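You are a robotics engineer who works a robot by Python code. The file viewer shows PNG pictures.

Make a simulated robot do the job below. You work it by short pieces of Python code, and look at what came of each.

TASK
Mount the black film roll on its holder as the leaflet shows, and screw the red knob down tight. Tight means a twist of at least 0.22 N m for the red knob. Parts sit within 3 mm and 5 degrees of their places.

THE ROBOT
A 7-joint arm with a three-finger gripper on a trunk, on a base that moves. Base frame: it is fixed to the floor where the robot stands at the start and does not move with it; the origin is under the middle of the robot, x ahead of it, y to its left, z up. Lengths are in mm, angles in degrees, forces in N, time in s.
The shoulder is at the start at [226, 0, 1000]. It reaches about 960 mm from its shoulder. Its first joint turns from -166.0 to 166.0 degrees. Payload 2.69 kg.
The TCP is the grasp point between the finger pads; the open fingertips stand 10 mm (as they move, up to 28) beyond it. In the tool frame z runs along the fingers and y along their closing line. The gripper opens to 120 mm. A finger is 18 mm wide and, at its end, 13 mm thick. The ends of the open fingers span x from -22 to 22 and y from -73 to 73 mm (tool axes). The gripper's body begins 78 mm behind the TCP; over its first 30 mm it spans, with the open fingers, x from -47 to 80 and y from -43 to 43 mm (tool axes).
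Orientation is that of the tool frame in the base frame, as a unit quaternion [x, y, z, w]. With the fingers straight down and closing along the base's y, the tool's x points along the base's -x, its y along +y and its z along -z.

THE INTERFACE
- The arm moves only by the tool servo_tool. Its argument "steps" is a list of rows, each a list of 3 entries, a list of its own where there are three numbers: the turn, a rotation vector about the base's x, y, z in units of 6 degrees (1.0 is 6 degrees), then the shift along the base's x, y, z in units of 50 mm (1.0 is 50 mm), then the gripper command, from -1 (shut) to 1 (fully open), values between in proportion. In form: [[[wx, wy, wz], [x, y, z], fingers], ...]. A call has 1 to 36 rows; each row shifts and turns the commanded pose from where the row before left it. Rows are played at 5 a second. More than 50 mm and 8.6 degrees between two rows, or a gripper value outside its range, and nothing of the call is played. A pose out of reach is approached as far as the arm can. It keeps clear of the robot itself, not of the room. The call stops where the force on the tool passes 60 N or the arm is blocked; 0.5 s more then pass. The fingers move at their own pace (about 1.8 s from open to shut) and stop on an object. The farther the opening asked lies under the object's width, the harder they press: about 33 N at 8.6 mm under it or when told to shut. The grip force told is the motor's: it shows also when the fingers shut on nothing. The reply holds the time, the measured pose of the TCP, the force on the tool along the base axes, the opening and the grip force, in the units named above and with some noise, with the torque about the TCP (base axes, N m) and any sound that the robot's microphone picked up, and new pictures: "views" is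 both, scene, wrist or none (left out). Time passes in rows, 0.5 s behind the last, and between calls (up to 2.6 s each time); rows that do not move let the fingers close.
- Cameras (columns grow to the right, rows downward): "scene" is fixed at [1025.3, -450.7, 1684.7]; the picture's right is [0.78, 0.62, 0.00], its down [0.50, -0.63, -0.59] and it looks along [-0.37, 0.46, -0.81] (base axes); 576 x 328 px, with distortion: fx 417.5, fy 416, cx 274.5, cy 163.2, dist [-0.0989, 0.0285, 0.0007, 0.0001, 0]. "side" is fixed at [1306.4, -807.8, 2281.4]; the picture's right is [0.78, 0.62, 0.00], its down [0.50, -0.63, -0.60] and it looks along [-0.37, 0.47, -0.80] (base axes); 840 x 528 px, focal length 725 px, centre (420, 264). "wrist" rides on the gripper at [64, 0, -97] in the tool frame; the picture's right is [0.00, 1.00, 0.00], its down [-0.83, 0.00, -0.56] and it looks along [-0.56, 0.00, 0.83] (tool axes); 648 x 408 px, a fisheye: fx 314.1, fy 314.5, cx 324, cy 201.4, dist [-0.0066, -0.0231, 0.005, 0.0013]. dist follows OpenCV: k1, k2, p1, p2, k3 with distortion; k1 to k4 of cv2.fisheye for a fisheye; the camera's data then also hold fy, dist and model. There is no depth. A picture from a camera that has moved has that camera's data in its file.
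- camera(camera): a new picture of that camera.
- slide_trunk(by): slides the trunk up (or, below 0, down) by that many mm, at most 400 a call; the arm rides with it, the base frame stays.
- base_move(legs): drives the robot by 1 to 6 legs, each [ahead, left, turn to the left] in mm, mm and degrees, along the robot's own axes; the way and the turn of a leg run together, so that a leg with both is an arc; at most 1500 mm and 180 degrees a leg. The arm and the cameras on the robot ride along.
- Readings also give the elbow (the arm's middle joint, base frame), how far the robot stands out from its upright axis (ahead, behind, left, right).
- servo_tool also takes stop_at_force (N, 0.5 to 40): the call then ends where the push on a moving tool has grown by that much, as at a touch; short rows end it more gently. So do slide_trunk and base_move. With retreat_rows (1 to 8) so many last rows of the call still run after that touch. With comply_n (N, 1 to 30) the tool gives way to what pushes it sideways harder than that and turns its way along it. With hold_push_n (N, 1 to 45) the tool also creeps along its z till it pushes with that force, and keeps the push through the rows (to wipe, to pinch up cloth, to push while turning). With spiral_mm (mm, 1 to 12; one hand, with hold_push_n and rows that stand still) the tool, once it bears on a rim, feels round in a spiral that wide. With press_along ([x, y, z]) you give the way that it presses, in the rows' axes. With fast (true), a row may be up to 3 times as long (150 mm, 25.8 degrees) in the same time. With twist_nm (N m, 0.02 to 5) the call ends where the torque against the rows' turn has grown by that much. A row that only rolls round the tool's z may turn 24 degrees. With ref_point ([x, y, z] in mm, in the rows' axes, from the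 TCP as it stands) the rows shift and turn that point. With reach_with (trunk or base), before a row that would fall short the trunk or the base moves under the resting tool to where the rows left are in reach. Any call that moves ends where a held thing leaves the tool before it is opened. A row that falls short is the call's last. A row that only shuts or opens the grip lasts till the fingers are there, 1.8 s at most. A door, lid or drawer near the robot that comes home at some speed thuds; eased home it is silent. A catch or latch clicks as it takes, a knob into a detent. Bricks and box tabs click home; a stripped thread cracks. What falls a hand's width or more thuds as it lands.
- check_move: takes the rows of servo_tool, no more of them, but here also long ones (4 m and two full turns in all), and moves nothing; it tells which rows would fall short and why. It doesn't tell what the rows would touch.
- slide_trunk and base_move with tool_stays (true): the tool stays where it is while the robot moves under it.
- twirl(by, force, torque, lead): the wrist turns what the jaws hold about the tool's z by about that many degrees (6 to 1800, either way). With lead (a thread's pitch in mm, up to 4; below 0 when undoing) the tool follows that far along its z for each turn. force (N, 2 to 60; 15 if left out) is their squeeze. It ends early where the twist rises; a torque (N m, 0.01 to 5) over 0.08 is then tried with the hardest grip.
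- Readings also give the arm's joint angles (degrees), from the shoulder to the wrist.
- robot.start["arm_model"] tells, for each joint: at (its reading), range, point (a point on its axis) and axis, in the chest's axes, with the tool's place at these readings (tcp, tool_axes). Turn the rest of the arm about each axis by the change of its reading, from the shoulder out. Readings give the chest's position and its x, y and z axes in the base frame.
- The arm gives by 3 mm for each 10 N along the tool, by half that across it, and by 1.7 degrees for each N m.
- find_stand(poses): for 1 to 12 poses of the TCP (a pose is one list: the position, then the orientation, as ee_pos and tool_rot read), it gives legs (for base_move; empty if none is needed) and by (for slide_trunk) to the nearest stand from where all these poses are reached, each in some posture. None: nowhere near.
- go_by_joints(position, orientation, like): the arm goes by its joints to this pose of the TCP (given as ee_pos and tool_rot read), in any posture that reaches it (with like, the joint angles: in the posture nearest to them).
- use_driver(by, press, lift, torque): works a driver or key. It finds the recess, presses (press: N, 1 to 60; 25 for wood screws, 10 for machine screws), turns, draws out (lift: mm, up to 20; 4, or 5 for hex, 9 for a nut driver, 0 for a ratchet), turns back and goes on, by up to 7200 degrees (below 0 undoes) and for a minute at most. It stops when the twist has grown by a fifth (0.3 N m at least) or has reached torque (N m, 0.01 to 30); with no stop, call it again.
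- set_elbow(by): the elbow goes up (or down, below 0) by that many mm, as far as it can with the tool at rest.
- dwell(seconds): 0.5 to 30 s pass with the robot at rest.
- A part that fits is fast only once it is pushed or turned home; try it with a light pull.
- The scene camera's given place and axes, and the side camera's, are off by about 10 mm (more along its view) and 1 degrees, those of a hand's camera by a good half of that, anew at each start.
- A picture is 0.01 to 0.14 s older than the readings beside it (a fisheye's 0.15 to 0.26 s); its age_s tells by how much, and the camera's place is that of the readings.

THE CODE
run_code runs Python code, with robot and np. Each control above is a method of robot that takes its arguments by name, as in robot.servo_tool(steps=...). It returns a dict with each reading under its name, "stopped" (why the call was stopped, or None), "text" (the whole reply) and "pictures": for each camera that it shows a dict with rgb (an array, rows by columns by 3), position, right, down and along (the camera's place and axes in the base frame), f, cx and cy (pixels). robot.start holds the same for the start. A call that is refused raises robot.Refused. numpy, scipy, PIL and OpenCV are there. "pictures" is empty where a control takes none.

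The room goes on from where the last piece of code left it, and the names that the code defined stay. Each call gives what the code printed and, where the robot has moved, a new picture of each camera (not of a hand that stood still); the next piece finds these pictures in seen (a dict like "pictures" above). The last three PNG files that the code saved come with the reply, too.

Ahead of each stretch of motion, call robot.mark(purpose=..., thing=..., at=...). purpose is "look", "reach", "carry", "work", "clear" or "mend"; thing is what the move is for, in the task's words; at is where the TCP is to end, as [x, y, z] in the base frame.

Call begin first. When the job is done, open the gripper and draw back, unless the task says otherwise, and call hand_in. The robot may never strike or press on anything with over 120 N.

Request:
begin()

```text
The code runs in /workdir/runs/start0.
clock: 0.0
ee_pos: [442.9, -228.4, 999.1]
tool_rot: [0.0, 1.0, 0.0, 0.0]
wrist_force: [0.3, -0.2, -0.6]
moment: [0.01, -0.01, 0.0]
finger_gap: 119.8
grip_force: 0.1
joint angles: [-18.4, 102.2, 54.8, 125.3, 58.1, 109.8, 63.6]
elbow: [562.6, 82.1, 1095.9]
trunk travel left (down, up): [-577.0, 36.0]
robot x, y, heading: [-3.9, -1.4, -0.3]
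stands out: [639.0, 306.0, 306.0, 310.0]
chest position: [126.2, 0.4, 999.3]
chest axes: [[1.0, 0.0, 0.0], [0.0, 1.0, 0.0], [0.0, 0.0, 1.0]]
at 0 s; pictures: scene, wrist, side
```

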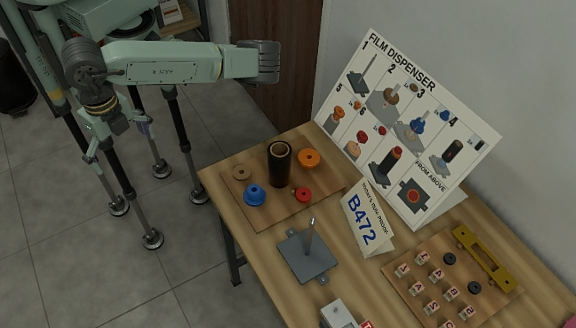

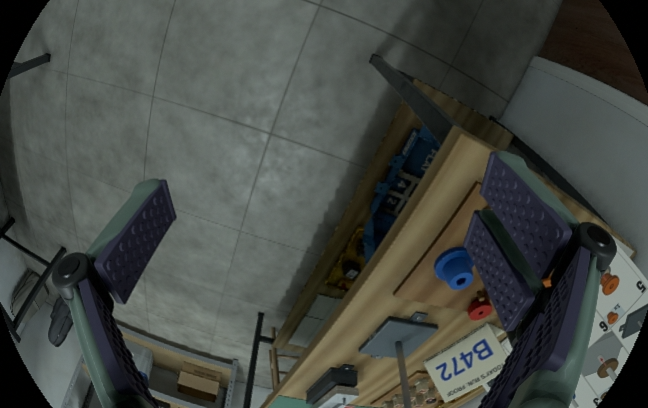

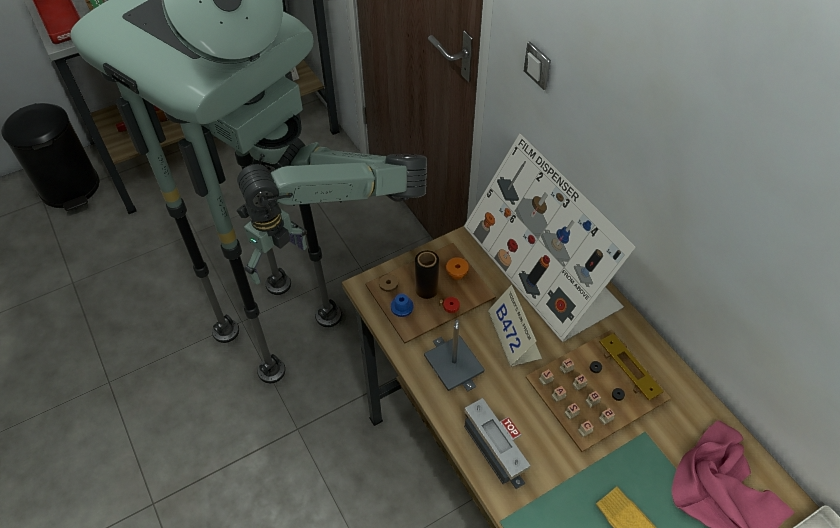

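```python
from PIL import Image
import cv2, json
S=robot.start
print(S.keys())
for k,v in S['pictures'].items():
    print(k,{a:(b if a!='rgb' else b.shape) for a,b in v.items()})
print(S['arm_model'])
def crop(rgb,box,s,name):
    im=Image.fromarray(rgb).crop(box); im=im.resize((int(im.width*s),int(im.height*s)),Image.BICUBIC); im.save(name)
crop(S['pictures']['side']['rgb'],(455,125,645,345),5,'a.png')
crop(S['pictures']['scene']['rgb'],(305,20,510,240),5,'b.png')
crop(S['pictures']['side']['rgb'],(350,230,520,400),6,'c.png')
```

```text
dict_keys(['stopped', 'text', 'clock', 'ee_pos', 'tool_rot', 'wrist_force', 'moment', 'finger_gap', 'grip_force', 'joint angles', 'elbow', 'trunk travel left (down, up)', 'robot x, y, heading', 'stands out', 'chest position', 'chest axes', 'pictures', 'arm_model'])
scene {'position': array([1025.3, -450.7, 1684.7]), 'right': array([0.784 , 0.6207, 0.    ]), 'down': array([ 0.5006, -0.6323, -0.5913]), 'along': array([-0.367 ,  0.4636, -0.8065]), 'f': 417.5, 'cx': 274.5, 'cy': 163.2, 'fy': 416.0, 'dist': array([-0.0989,  0.0285,  0.0007,  0.0001,  0.    ]), 'model': 'radial', 'age_s': 0.026, 'rgb': (328, 576, 3)}
wrist {'position': array([ 380. , -228.1, 1097.5]), 'right': array([-0.0059,  1.    , -0.    ]), 'down': array([0.8308, 0.0049, 0.5566]), 'along': array([ 0.5566,  0.0033, -0.8308]), 'f': 314.1, 'cx': 324.0, 'cy': 201.4, 'fy': 314.5, 'dist': array([-0.0066, -0.0231,  0.005 ,  0.0013]), 'model': 'fisheye', 'age_s': 0.202, 'rgb': (408, 648, 3)}
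side {'position': array([1306.4, -807.8, 2281.4]), 'right': array([0.7825, 0.6227, 0.    ]), 'down': array([ 0.4979, -0.6257, -0.6005]), 'along': array([-0.3739,  0.4699, -0.7996]), 'f': 725.3, 'cx': 420.0, 'cy': 264.0, 'age_s': 0.043, 'rgb': (528, 840, 3)}
{'at': [-18.42, 102.16, 54.8, 125.27, 58.11, 109.76, 63.56], 'range': [[-164.0, 164.0], [-66.0, 124.0], [-147.0, 147.0], [2.0, 147.0], [-164.0, 164.0], [-115.0, 115.0], [-172.0, 172.0]], 'point': [[100.0, 0.0, 100.0], [100.0, 0.0, 0.0], [200.2, 33.4, 22.8], [438.9, 82.5, 95.7], [420.3, -22.3, 152.3], [317.8, -228.5, 235.1], [317.8, -228.6, 165.1]], 'axis': [[0.0, 0.0, -1.0], [0.3159, -0.9488, 0.0], [0.9275, 0.3089, 0.2107], [0.3455, -0.4926, -0.7988], [-0.4189, -0.8426, 0.3385], [0.8955, -0.445, 0.0003], [0.0001, -0.0006, -1.0]], 'slides': [False, False, False, False, False, False, False], 'tcp': [317.8, -228.7, -0.3], 'tool_axes': [[-1.0, -0.0004, -0.0001], [-0.0004, 1.0, -0.0006], [0.0001, -0.0006, -1.0]]}
at 0 s; pictures: a.png, b.png, c.png
```

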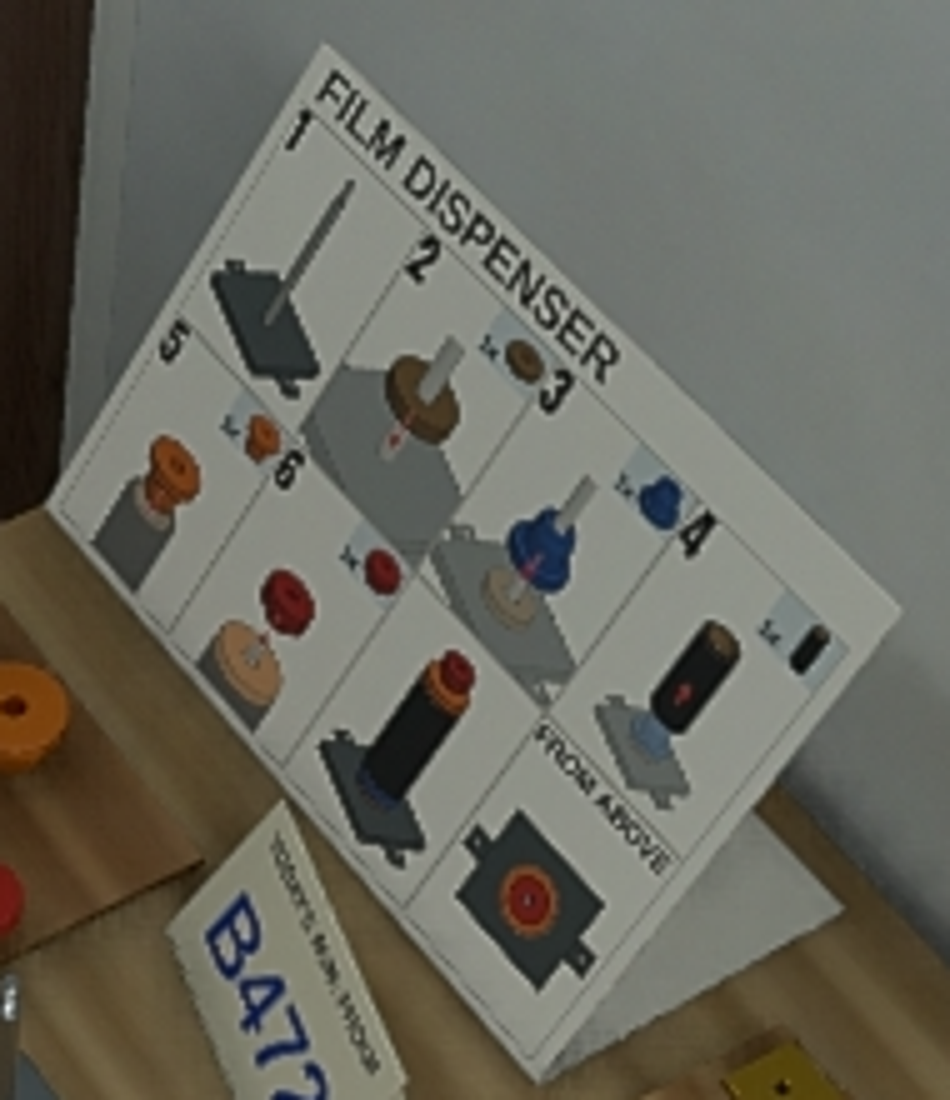

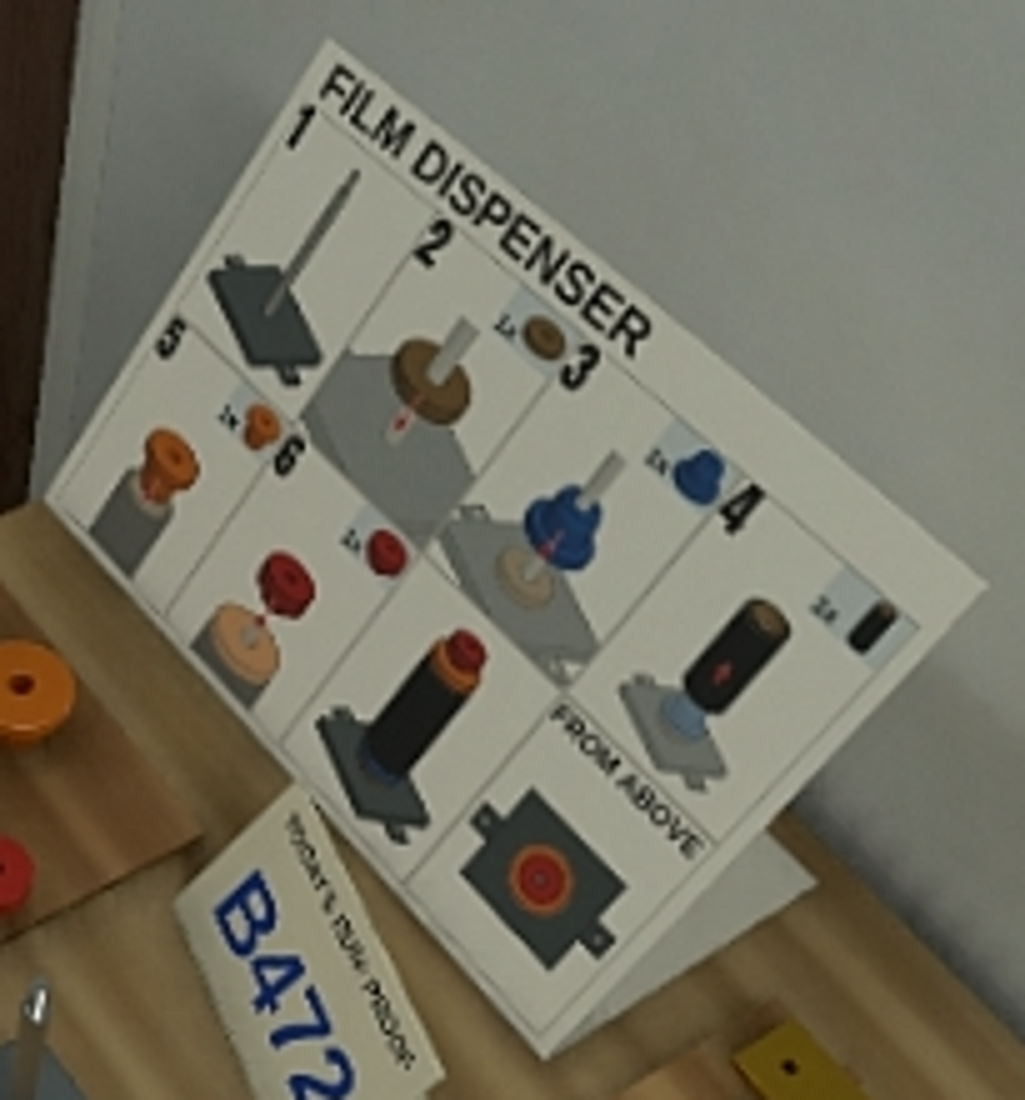

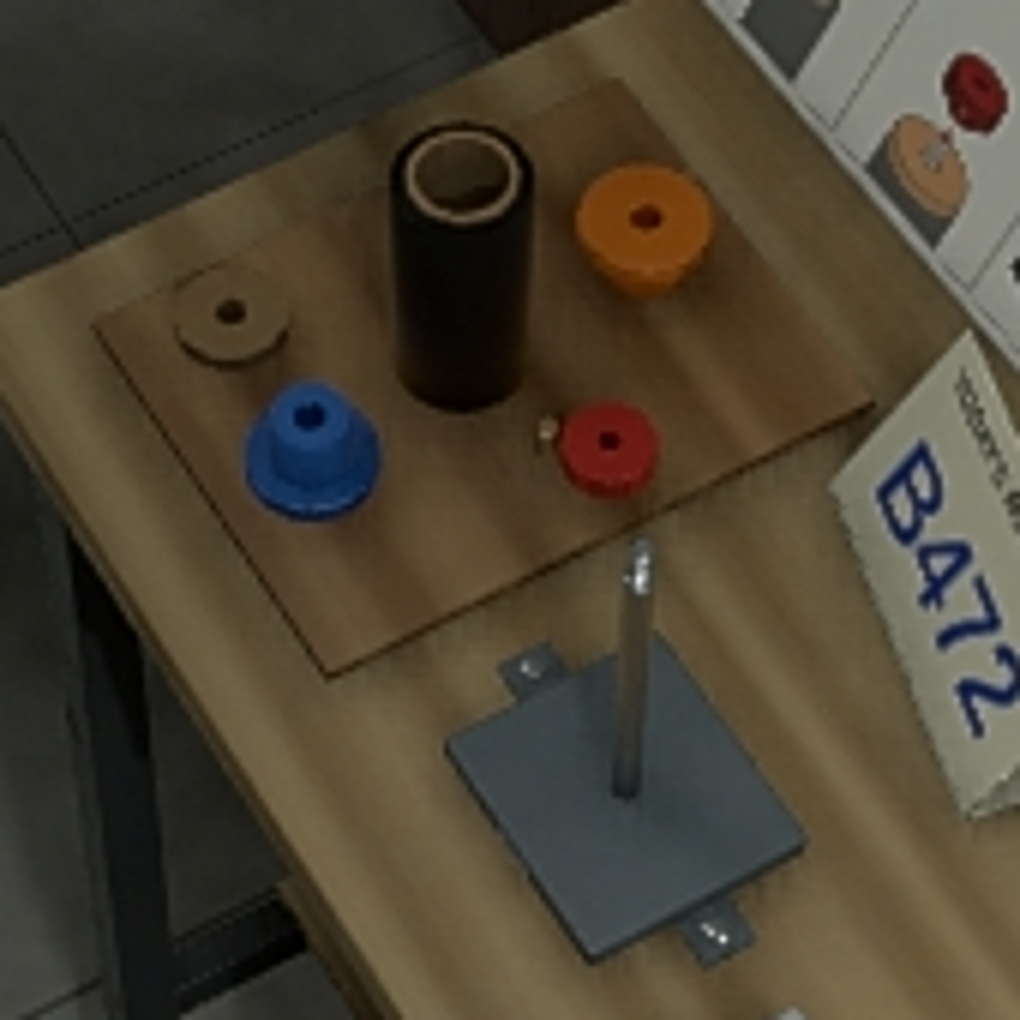

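```python
from scipy.spatial.transform import Rotation as Rot
from scipy.optimize import least_squares
def avg(cam,n=8):
    ps=[robot.camera(camera=cam) for _ in range(n)]
    ps=[p['pictures'][cam] for p in ps]
    d=dict(ps[-1]); d['rgb']=np.mean([p['rgb'].astype(float) for p in ps],0).round().astype(np.uint8)
    for k in ['position','right','down','along']:
        d[k]=np.mean([p[k] for p in ps],0)
    return d
def Rc(c):
    M=np.array([c['right'],c['down'],c['along']],float)
    u,s,vt=np.linalg.svd(M); return u@vt
def proj(c,P):
    P=np.atleast_2d(np.array(P,float)); q=(P-c['position'])@Rc(c).T
    m=c.get('model'); fx=c['f']; fy=c.get('fy',fx)
    if m=='fisheye':
        r=np.hypot(q[:,0],q[:,1]); th=np.arctan2(r,q[:,2]); k=c['dist']
        td=th*(1+k[0]*th**2+k[1]*th**4+k[2]*th**6+k[3]*th**8)
        x=q[:,0]/np.maximum(r,1e-9)*td; y=q[:,1]/np.maximum(r,1e-9)*td
    else:
        x=q[:,0]/q[:,2]; y=q[:,1]/q[:,2]
        if m=='radial':
            k1,k2,p1,p2,k3=c['dist']; r2=x*x+y*y; g=1+k1*r2+k2*r2**2+k3*r2**3
            x,y=x*g+2*p1*x*y+p2*(r2+2*x*x), y*g+p1*(r2+2*y*y)+2*p2*x*y
    return np.c_[fx*x+c['cx'],fy*y+c['cy']]
def ray(c,uv):
    m=c.get('model'); fx=c['f']; fy=c.get('fy',fx)
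    x=(uv[0]-c['cx'])/fx; y=(uv[1]-c['cy'])/fy
    if m=='fisheye':
        td=np.hypot(x,y); k=c['dist']; th=td
        for _ in range(30): th=td/(1+k[0]*th**2+k[1]*th**4+k[2]*th**6+k[3]*th**8)
        d=np.array([x/td*np.sin(th),y/td*np.sin(th),np.cos(th)])
    else:
        if m=='radial':
            x,y=cv2.undistortPoints(np.array([[[x,y]]],float),np.eye(3),np.array(c['dist']))[0,0]
        d=np.array([x,y,1.]); d/=np.linalg.norm(d)
    return Rc(c).T@d
def onz(c,uv,z):
    d=ray(c,uv); return c['position']+d*(z-c['position'][2])/d[2]
def tri(obs):
    A=np.zeros((3,3)); b=np.zeros(3)
    for c,uv in obs:
        d=ray(c,uv); M=np.eye(3)-np.outer(d,d); A+=M; b+=M@c['position']
    P=np.linalg.solve(A,b)
    return P,[np.round(proj(c,P)[0]-uv,1) for c,uv in obs]
def crop(rgb,box,s,name,gam=1.0,pts=None,grid=10):
    from PIL import ImageDraw
    a=(255*(rgb/255.)**gam).astype(np.uint8)
    im=Image.fromarray(a).crop(box); im=im.resize((int(im.width*s),int(im.height*s)),Image.BICUBIC)
    d=ImageDraw.Draw(im)
    if grid:
        for x in range((box[0]//grid+1)*grid,box[2],grid):
            X=(x-box[0]+.5)*s; d.line([X,0,X,6],fill=(255,255,0)); d.text((X-8,8),str(x),fill=(255,255,0))
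        for y in range((box[1]//grid+1)*grid,box[3],grid):
            Y=(y-box[1]+.5)*s; d.line([0,Y,6,Y],fill=(255,255,0)); d.text((8,Y-5),str(y),fill=(255,255,0))
    if pts is not None:
        for p in pts:
            X=(p[0]-box[0]+.5)*s; Y=(p[1]-box[1]+.5)*s; d.ellipse([X-1.2,Y-1.2,X+1.2,Y+1.2],fill=(0,255,0))
    im.save(name)
C0={k:avg(k,10) for k in ['scene','side','wrist']}
crop(C0['scene']['rgb'],(205,125,365,295),6,'a.png',0.7)
crop(C0['side']['rgb'],(350,230,520,400),6,'b.png',0.7)
crop(C0['wrist']['rgb'],(340,170,648,408),4,'c.png',0.7)
```

```text
at 0 s; pictures: a.png, b.png, c.png
```

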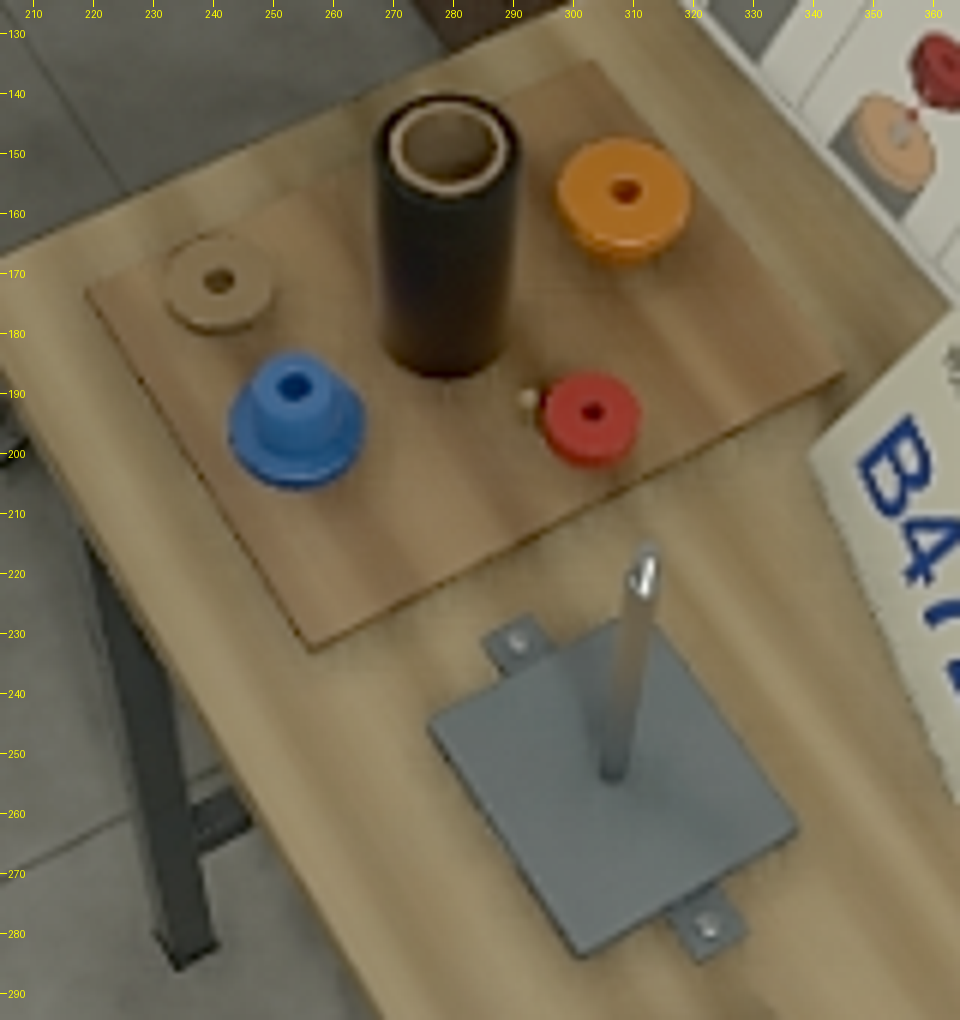

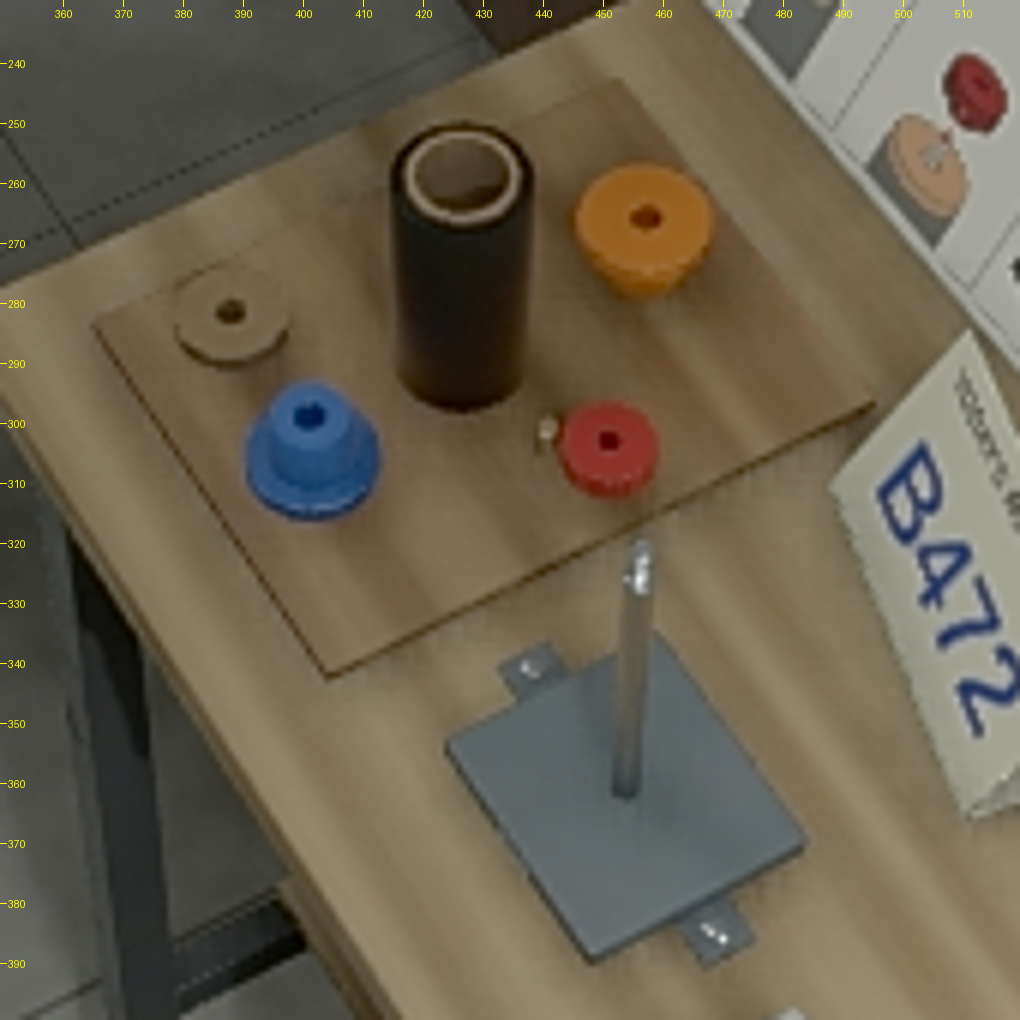

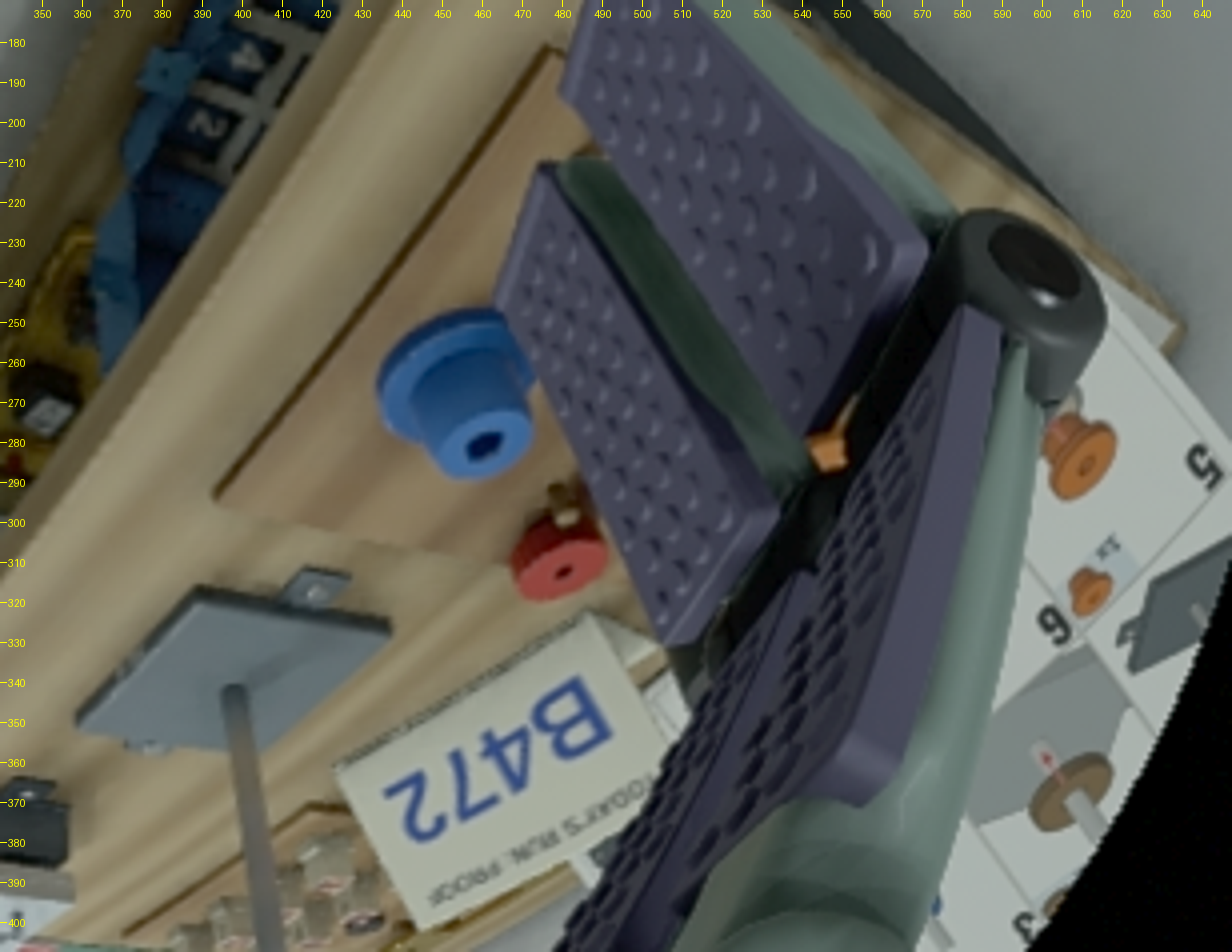

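```python
def px(box,s,X,Y): return np.array([box[0]+X/s-.5, box[1]+Y/s-.5])
A=lambda X,Y:(C0['scene'],px((205,125),6,X,Y))
B=lambda X,Y:(C0['side'],px((350,230),6,X,Y))
W=lambda X,Y:(C0['wrist'],px((340,170),4,X,Y))
pts={'blue top':[A(295,386),B(310,415),W(485,444)],
'red top':[A(593,412),B(609,440),W(563,571)],
'brass':[A(529,400),B(547,428),W(566,516)],
'board c1':[A(313,651),B(330,676),W(216,494)],
'board c0':[A(86,291),B(94,324),W(552,48)],
'rod base':[A(612,773),B(626,790),W(234,692)],
'plate L':[A(429,722),B(446,744),W(198,597)],
'plate near':[A(580,950),B(592,957),W(77,719)],
'screw':[A(519,642),B(533,667),W(314,591)],
}
for k,o in pts.items():
    P,r=tri(o); print(k,P.round(1),r, tri([o[0],o[2]])[0].round(1), tri([o[1],o[2]])[0].round(1))
# leaflet rectified
def rect(c,corn,name):
    H=cv2.getPerspectiveTransform(np.float32(corn),np.float32([[0,0],[1400,0],[1400,1000],[0,1000]]))
    a=cv2.warpPerspective(c['rgb'],H,(1400,1000),flags=cv2.INTER_CUBIC)
    Image.fromarray((255*(a/255.)**0.75).astype(np.uint8)).save(name)
rect(C0['side'],[px((455,125),5,*p) for p in [(323,42),(903,610),(540,1085),(46,507)]],'a.png')
rect(C0['scene'],[px((305,20),5,*p) for p in [(328,38),(988,584),(546,1060),(44,498)]],'b.png')
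crop(C0['wrist']['rgb'],(455,275,505,330),16,'c.png',0.6)
```

```text
blue top [659.5 -64.2 852.2] [array([1. , 1.7]), array([ 0.8, -5. ]), array([-6.7, -1.7])] [656.  -61.1 857.7] [662.5 -63.5 849.2]
red top [754.4   6.7 839.5] [array([1.2, 1.4]), array([ 0.3, -4.9]), array([-5.4, -1.4])] [750.3   9.2 844.9] [757.6   7.7 837.2]
brass [ 7.284e+02 -2.000e-01  8.320e+02] [array([1.3, 1.3]), array([ 0.3, -4.9]), array([-5.8, -1.4])] [724.3   2.2 837.6] [731.7   1.2 829.4]
board c1 [ 726.2 -134.1  810.7] [array([1.4, 2.2]), array([ 0.8, -4.9]), array([-5.4, -1.9])] [ 722.  -130.8  817.1] [ 730.7 -133.8  807. ]
board c0 [541.4 -63.3 811.8] [array([1.1, 1.5]), array([ 0.8, -5.2]), array([-8.5, -1.5])] [538.4 -60.5 818.9] [543.9 -61.5 806.7]
rod base [ 849.6 -107.5  822.1] [array([2. , 2.2]), array([ 0.4, -5.5]), array([-5. , -1.9])] [ 843.9 -104.4  828.7] [ 855.3 -106.9  819.2]
plate L [ 782.2 -132.5  817.1] [array([1.6, 2.5]), array([ 0.6, -5.2]), array([-4.8, -1.9])] [ 777.2 -129.3  823.6] [ 787.5 -132.4  813.5]
plate near [ 880.4 -169.5  815.3] [array([1.8, 3.4]), array([ 0.3, -5.4]), array([-3.4, -1.7])] [ 874.1 -166.2  822.1] [ 887.  -170.4  812.1]
screw [786.9 -83.5 814.7] [array([1.3, 2.2]), array([ 0.6, -4.9]), array([-4.5, -1.6])] [782.4 -80.7 820.6] [791.3 -83.3 811.6]
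at 0 s; pictures: a.png, b.png, c.png
```

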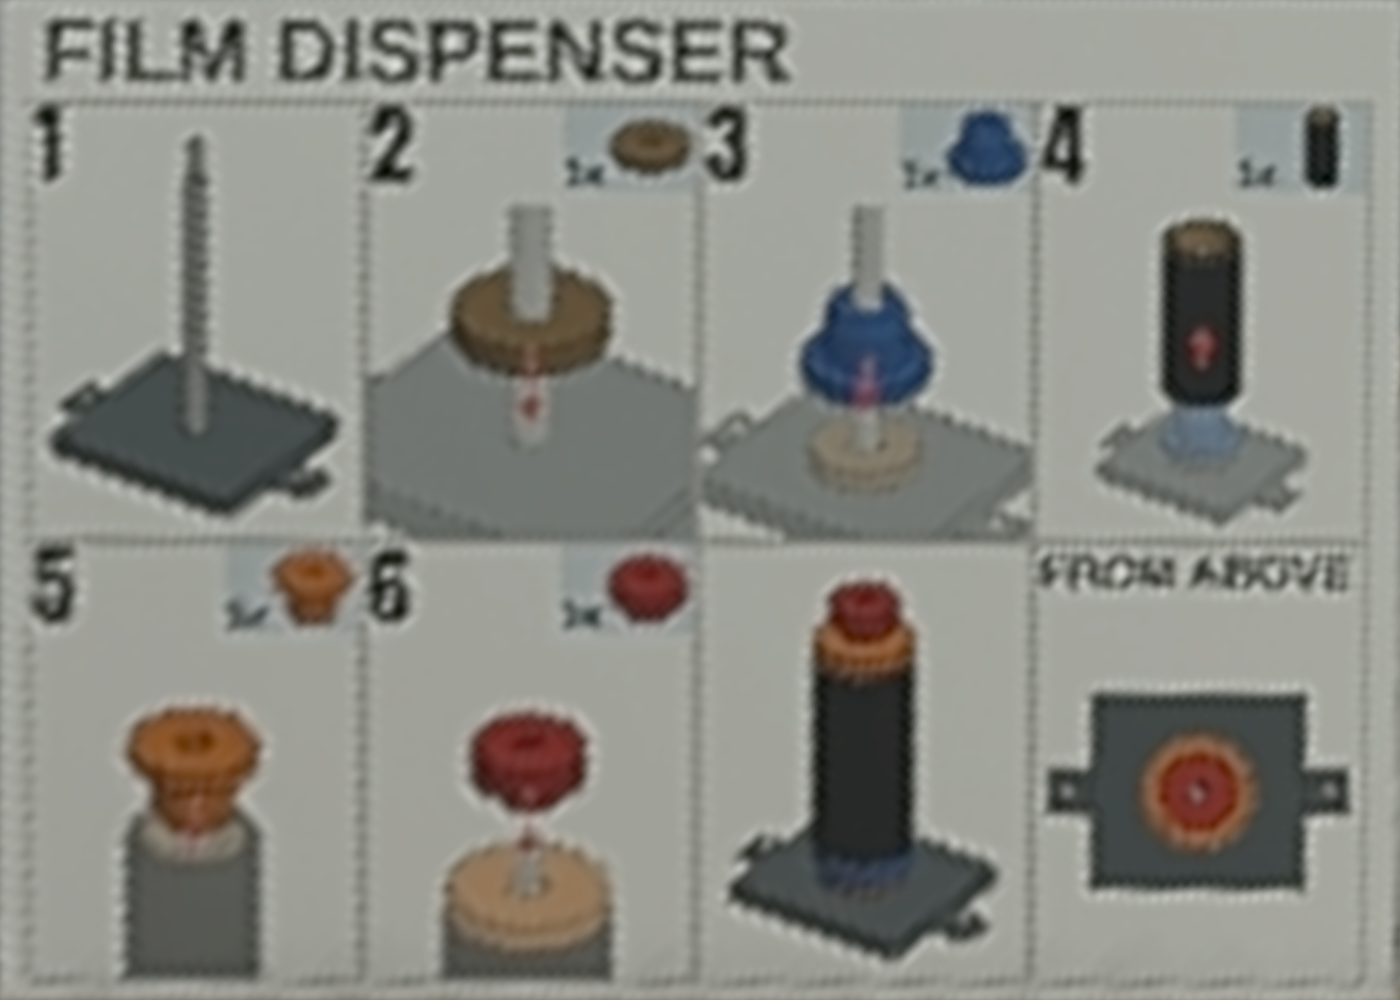

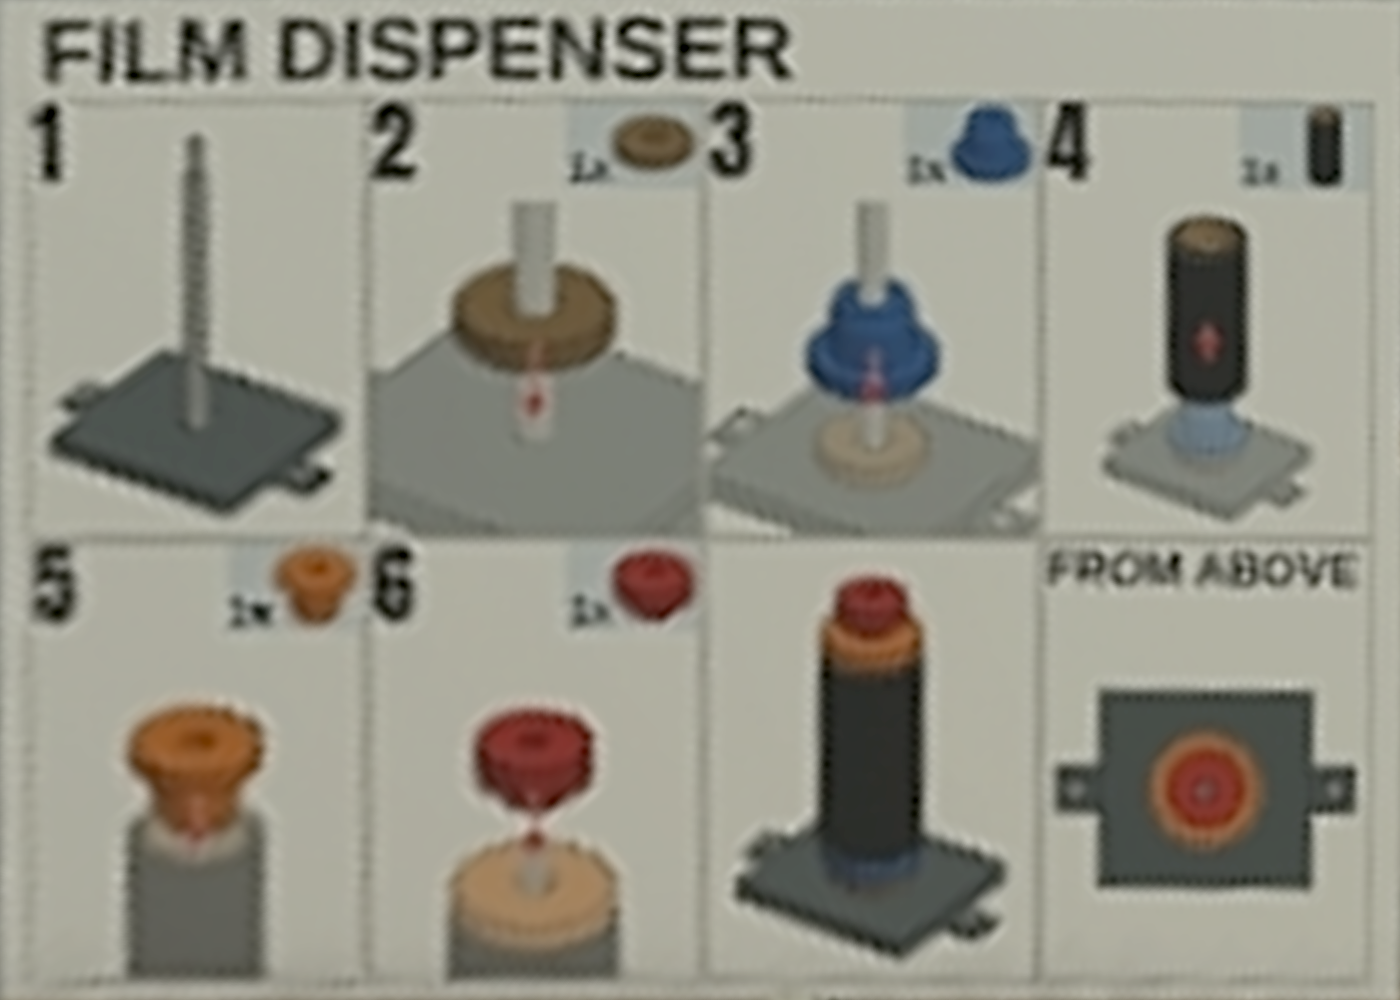

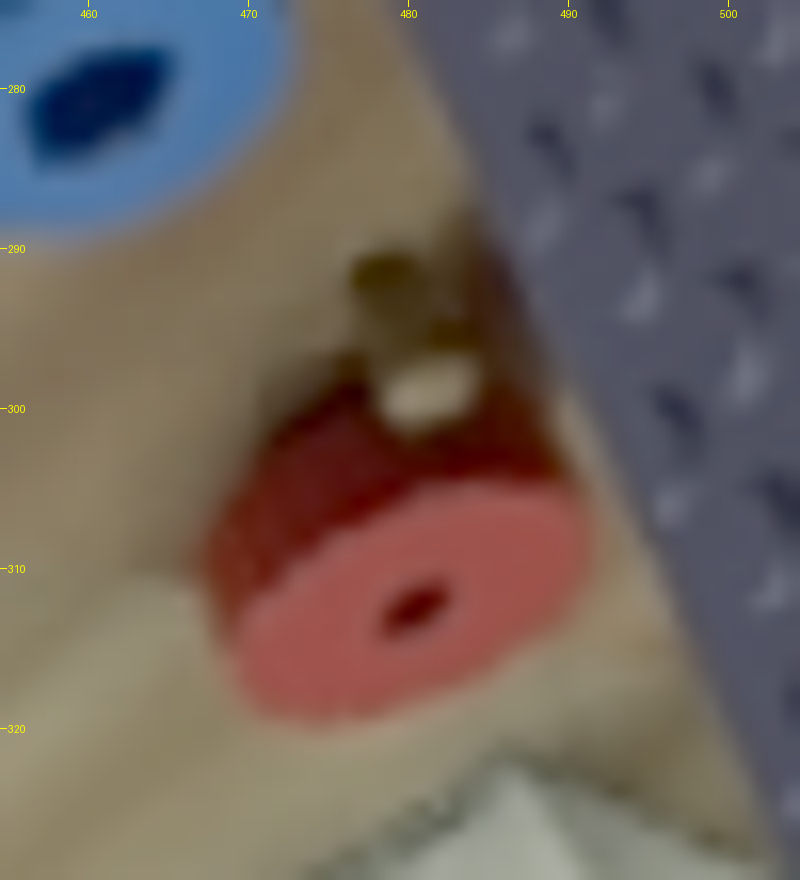

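```python
def adj(c,p):
    d=dict(c); M=Rc(c)@Rot.from_rotvec(np.radians(p[3:6])).as_matrix().T
    d['position']=c['position']+p[:3]; d['right'],d['down'],d['along']=M; return d
names=list(pts)
def res(x):
    cs=[adj(C0['scene'],x[0:6]),adj(C0['side'],x[6:12]),adj(C0['wrist'],x[12:18])]
    r=[x[0:3]/8,x[3:6]/.7,x[6:9]/8,x[9:12]/.7,x[12:15]/3,x[15:18]/.4]
    for i,k in enumerate(names):
        P=x[18+3*i:21+3*i]
        for c,(c0,uv) in zip(cs,pts[k]): r.append((proj(c,P)[0]-uv)/0.5)
    return np.concatenate(r)
x0=np.r_[np.zeros(18),np.concatenate([tri(pts[k])[0] for k in names])]
o=least_squares(res,x0); x=o.x; print(x[:18].round(2),o.cost)
for i,k in enumerate(names): print(k,x[18+3*i:21+3*i].round(1))
SC=adj(C0['scene'],x[0:6]); SD=adj(C0['side'],x[6:12])
zb=x[18+9+2]
def both(a,b,z): return onz(SC,A(*a)[1],z).round(1),onz(SD,B(*b)[1],z).round(1)
print('washer',both((219,281),(231,312),zb+9))
for h in (110,120,130,140): print('roll top',h,both((447,148),(462,178),zb+h))
print('roll bottom front',both((445,378),(461,410),zb))
print('orange',both((625,191),(646,217),zb+38))
for h in (150,160,170,180,190): print('rod tip',h,both((648,550),(641,543),zb+h))
print('washer w',both((166,283),(174,315),zb+9),both((273,283),(289,315),zb+9))
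for p in [(46,507),(540,1085),(843,908)]: print('leaflet foot',onz(SD,px((455,125),5,*p),zb-3).round())
for z in (1000,1030,1060):
  print('leaflet top',[onz(SD,px((455,125),5,*p),z).round() for p in [(323,42),(903,610)]])
for p in [(343,283),(500,527),(610,275),(800,510),(487,312),(512,365),(541,358)]: print(p,onz(SD,p,zb-3).round())
```

```text
[ 3.12 -3.64  7.57  0.34  0.07 -0.11 -3.34  4.69 -1.34  0.4   0.43 -0.23
  0.03 -0.15 -0.88 -0.05  0.09  0.08] 5.11318474823083
blue top [655.2 -58.  857.7]
red top [750.5  13.4 844.1]
brass [724.4   6.6 836.8]
board c1 [ 721.2 -128.   816.9]
board c0 [537.4 -57.2 819.2]
rod base [ 844.9 -101.1  826.9]
plate L [ 777.2 -126.4  822.6]
plate near [ 875.3 -163.5  820.2]
screw [782.3 -77.5 819.8]
washer (array([581.6, -21.7, 825.9]), array([581.9, -21.3, 825.9]))
roll top 110 (array([661.5,  31.4, 926.9]), array([661.6,  30.9, 926.9]))
roll top 120 (array([666.3,  25. , 936.9]), array([666.4,  24.7, 936.9]))
roll top 130 (array([671.1,  18.7, 946.9]), array([671.1,  18.5, 946.9]))
roll top 140 (array([675.9,  12.3, 956.9]), array([675.9,  12.4, 956.9]))
roll bottom front (array([683.6,   3.7, 816.9]), array([683.1,   3.7, 816.9]))
orange (array([700.1, 105.4, 854.9]), array([699.6, 106.1, 854.9]))
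rod tip 150 (array([837.1, -86.9, 966.9]), array([833.2, -84.9, 966.9]))
rod tip 160 (array([839.8, -92. , 976.9]), array([836.8, -90.3, 976.9]))
rod tip 170 (array([842.4, -97.1, 986.9]), array([840.4, -95.8, 986.9]))
rod tip 180 (array([ 845. , -102.1,  996.9]), array([ 843.9, -101.3,  996.9]))
rod tip 190 (array([ 847.7, -107.2, 1006.9]), array([ 847.5, -106.7, 1006.9]))
washer w (array([564.7, -36.5, 825.9]), array([564.4, -37. , 825.9])) (array([600.3,  -8.3, 825.9]), array([601.7,  -7.6, 825.9]))
leaflet foot [617. 250. 814.]
leaflet foot [1011.  105.  814.]
leaflet foot [1074.  283.  814.]
leaflet top [array([ 630.,  459., 1000.]), array([1045.,  307., 1000.])]
leaflet top [array([ 646.,  430., 1030.]), array([1051.,  281., 1030.])]
leaflet top [array([ 662.,  400., 1060.]), array([1057.,  255., 1060.])]
(343, 283) [491. -88. 814.]
(500, 527) [1139. -342.  814.]
(610, 275) [1002.  346.  814.]
(800, 510) [1596.   61.  814.]
(487, 312) [823.  63. 814.]
(512, 365) [952. -21. 814.]
(541, 358) [995.  36. 814.]
at 0 s; pictures: none, as the robot has not moved
```

```python
R0=Rot.from_quat([0,1,0,0])
def RY(psi): return Rot.from_euler('z',psi,degrees=True)*R0
ST={'last':robot.start}
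def cur():
    r=ST['last']; return np.array(r['ee_pos'],float),Rot.from_quat(r['tool_rot'])
def G(gap): return float(np.clip(gap/60-1,-1,1))
def mkrows(wps,gap,v=32,w=7,p0=None,r0=None,blend=25,ease=True):
    """wps: list of (pos, Rot); corners are rounded; gap: number or f(s)"""
    p,r=cur()
    if p0 is not None: p=np.array(p0,float)
    if r0 is not None: r=r0
    P=[p]+[np.array(a,float) for a,b in wps]; Rs=[r]+[b for a,b in wps]
    L=[max(np.linalg.norm(P[i+1]-P[i]),np.degrees((Rs[i+1]*Rs[i].inv()).magnitude())*v/w,1e-3) for i in range(len(wps))]
    s=np.r_[0,np.cumsum(L)]
    V=np.array([np.degrees((q*r.inv()).as_rotvec()) for q in Rs]); X=np.c_[np.array(P),V]
    def at(t):
        b=min(blend,t,s[-1]-t); ts=t+np.linspace(-b,b,15)
        return np.array([np.interp(ts,s,X[:,j]).mean() for j in range(6)])
    n=max(1,int(np.ceil(s[-1]/v)))
    if ease and s[-1]>v*0.6:
        n+=2; wt=np.ones(n); wt[0]=wt[-1]=.35
        if n>4: wt[1]=wt[-2]=.75
    else: wt=np.ones(n)
    ts=np.cumsum(wt)/wt.sum()*s[-1]; ts[-1]=s[-1]
    rows=[]; pp,rp=p,r
    for t in ts:
        a=at(t); rr=Rot.from_rotvec(np.radians(a[3:]))*r
        g=gap(t/s[-1]) if callable(gap) else gap
        rows.append([(np.degrees((rr*rp.inv()).as_rotvec())/6).tolist(),((a[:3]-pp)/50).tolist(),G(g)]); pp,rp=a[:3],rr
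    return rows
def show(r):
    ST['last']=r
    R_=Rot.from_quat(r['tool_rot']); e=(R_*R0.inv()).as_euler('xyz',degrees=True)
    print('t',r['clock'],'pos',r['ee_pos'],'rpy',e.round(2),'F',r['wrist_force'],'M',r['moment'],'gap',r['finger_gap'],'grip',r['grip_force'],'stopped',r['stopped'])
    print('   j',r['joint angles'],'elbow',r['elbow'])
    for l in r['text'].split('\n'):
        if l.split(':')[0] not in ('clock','ee_pos','tool_rot','wrist_force','moment','finger_gap','grip_force','joint angles','elbow','trunk travel left (down, up)','robot x, y, heading','stands out','chest position','chest axes'): print('   >',l)
    return r
def go(wps,gap,kw={},**k):
    return show(robot.servo_tool(steps=mkrows(wps,gap,**k),**kw))
def chk(wps):
    p,r=cur(); rows=[]
    for a,b in wps:
        a=np.array(a,float); rows.append([(np.degrees((b*r.inv()).as_rotvec())/6).tolist(),((a-p)/50).tolist(),0]); p,r=a,b
    print(robot.check_move(steps=rows)['text'])
for psi in (30,70):
  chk([((582,-21,940),RY(30)),((582,-21,843),RY(30)),((582,-21,950),RY(30)),((760,-100,1040),RY(psi)),((845,-101,1045),RY(psi)),((845,-101,925),RY(psi)),((845,-101,1045),RY(psi)),((845,-101,1120),RY(psi))])
print(robot.camera(camera='wrist')['text'])
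```

```text
every row is in reach
every row is in reach
taken
at 0 s; pictures: scene, wrist, side
```

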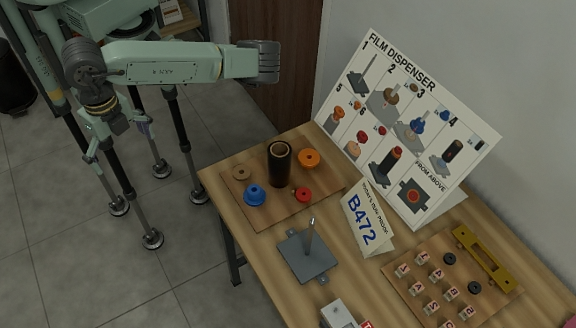

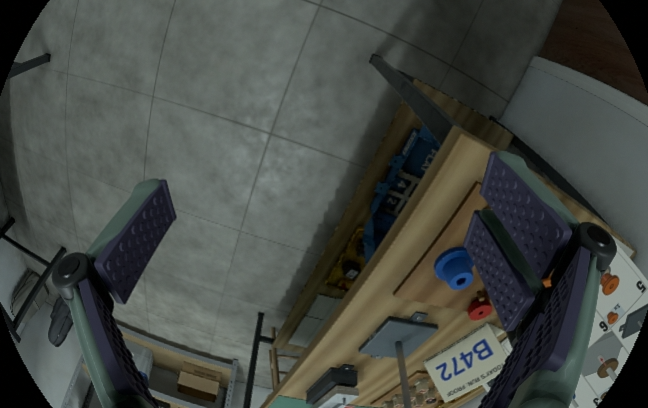

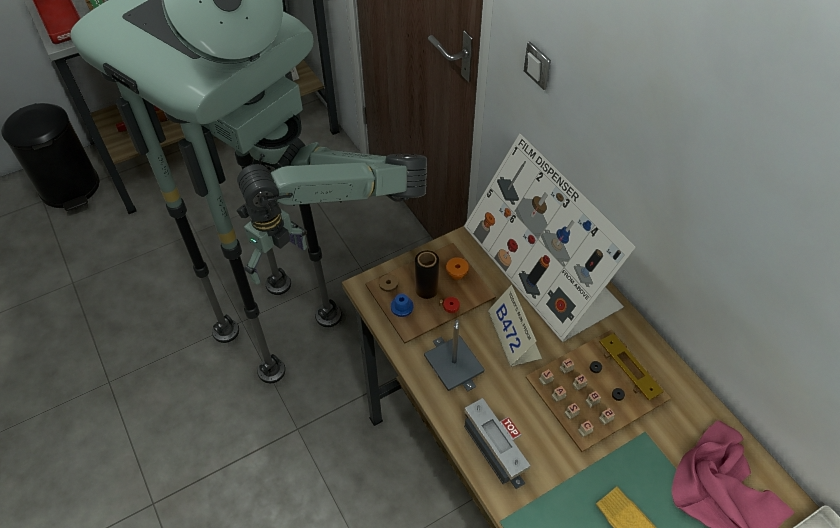

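```python
V={}
def snap(name,n=6):
    c=avg('wrist',n); p,r=cur(); c['tcp']=p; c['rot']=r; V[name]=c; return c
def full(c,name,s=2,gam=.7,pts=None): crop(c['rgb'],(0,0,c['rgb'].shape[1],c['rgb'].shape[0]),s,name,gam,pts,grid=50)
c=dict(C0['wrist']); c['tcp'],c['rot']=cur(); V['w0']=c
robot.mark(purpose='reach',thing='brown washer',at=[582,-21,843])
go([((555,-65,965),RY(24))],lambda s:120-30*s)
full(snap('w1'),'a.png')
```

```text
t 2.6 pos [556.4, -64.8, 966.3] rpy [-0.05 -0.22 24.01] F [0.7, 0.3, -0.7] M [0.0, 0.0, 0.02] gap 90.4 grip 0.0 stopped None
   j [-55.6, 104.5, 62.6, 125.7, 61.8, 102.5, 79.2] elbow [446.2, 267.9, 1105.2]
   > joints allow a turn about the tool's z of: [100.0, -260.0]
at 3 s; pictures: scene, wrist, side, a.png
```

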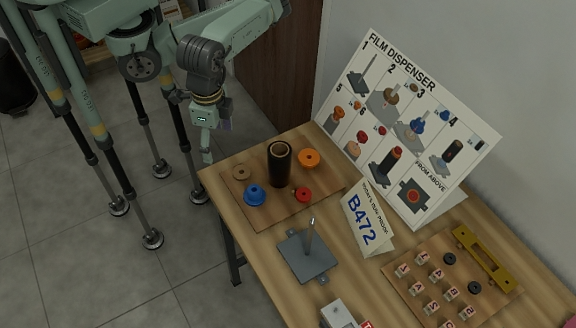

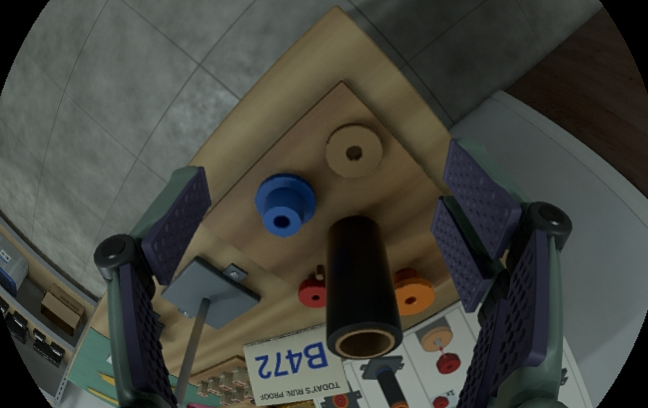

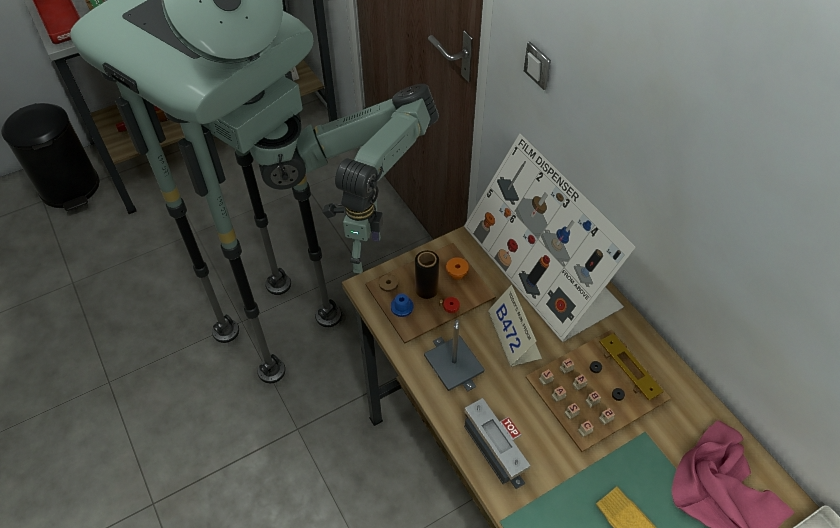

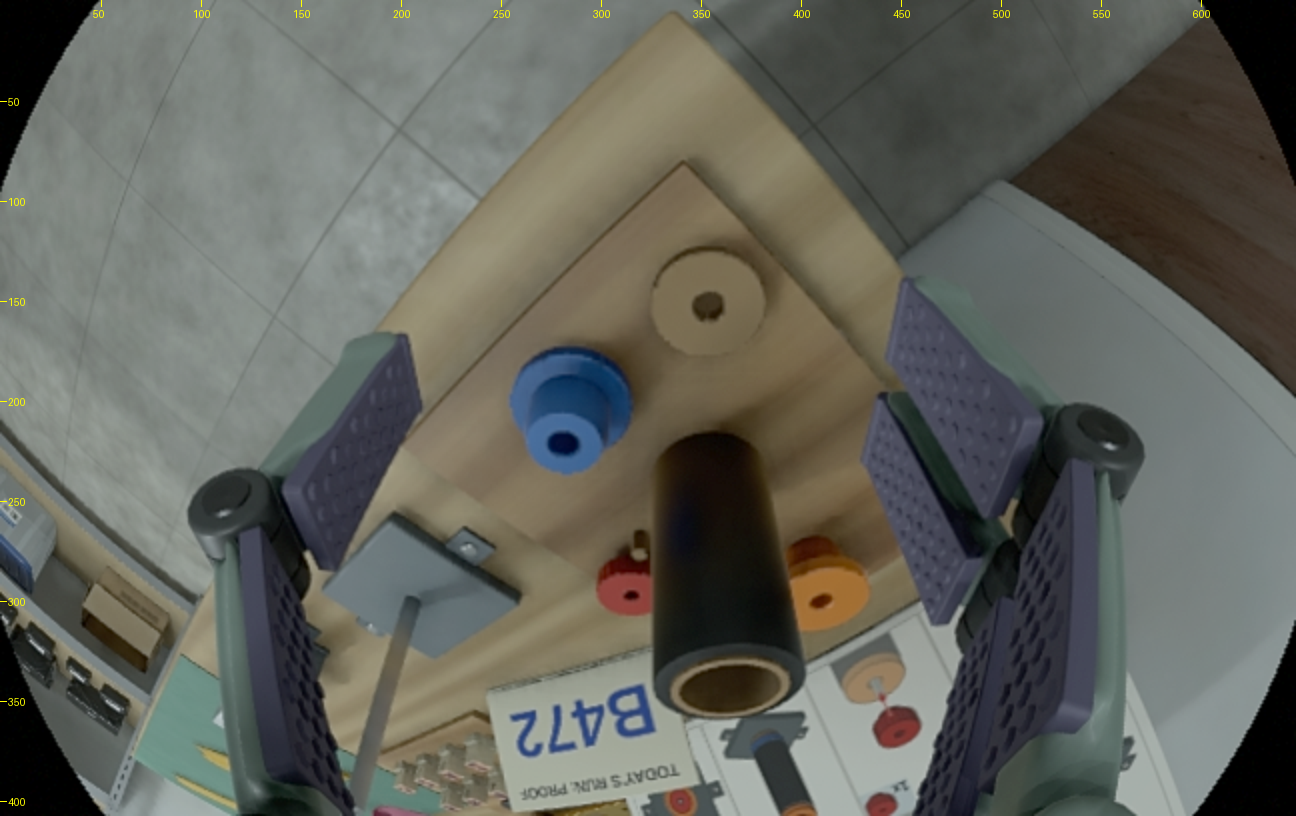

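```python
crop(V['w1']['rgb'],(240,65,410,245),6,'a.png',0.7)
crop(V['w1']['rgb'],(150,200,330,408),5,'b.png',0.7)
crop(V['w1']['rgb'],(285,240,445,370),7,'c.png',0.7)
for k in V:
    c=V[k]; print(c['rot'].inv().apply(c['position']-c['tcp']), c['rot'].inv().apply(c['along']))
```

```text
[ 62.9   0.3 -98.4] [-0.5566  0.0033  0.8308]
[ 63.54801991   0.92084677 -96.55020045] [-0.55480693  0.00452082  0.83197384]
at 3 s; pictures: a.png, b.png, c.png
```

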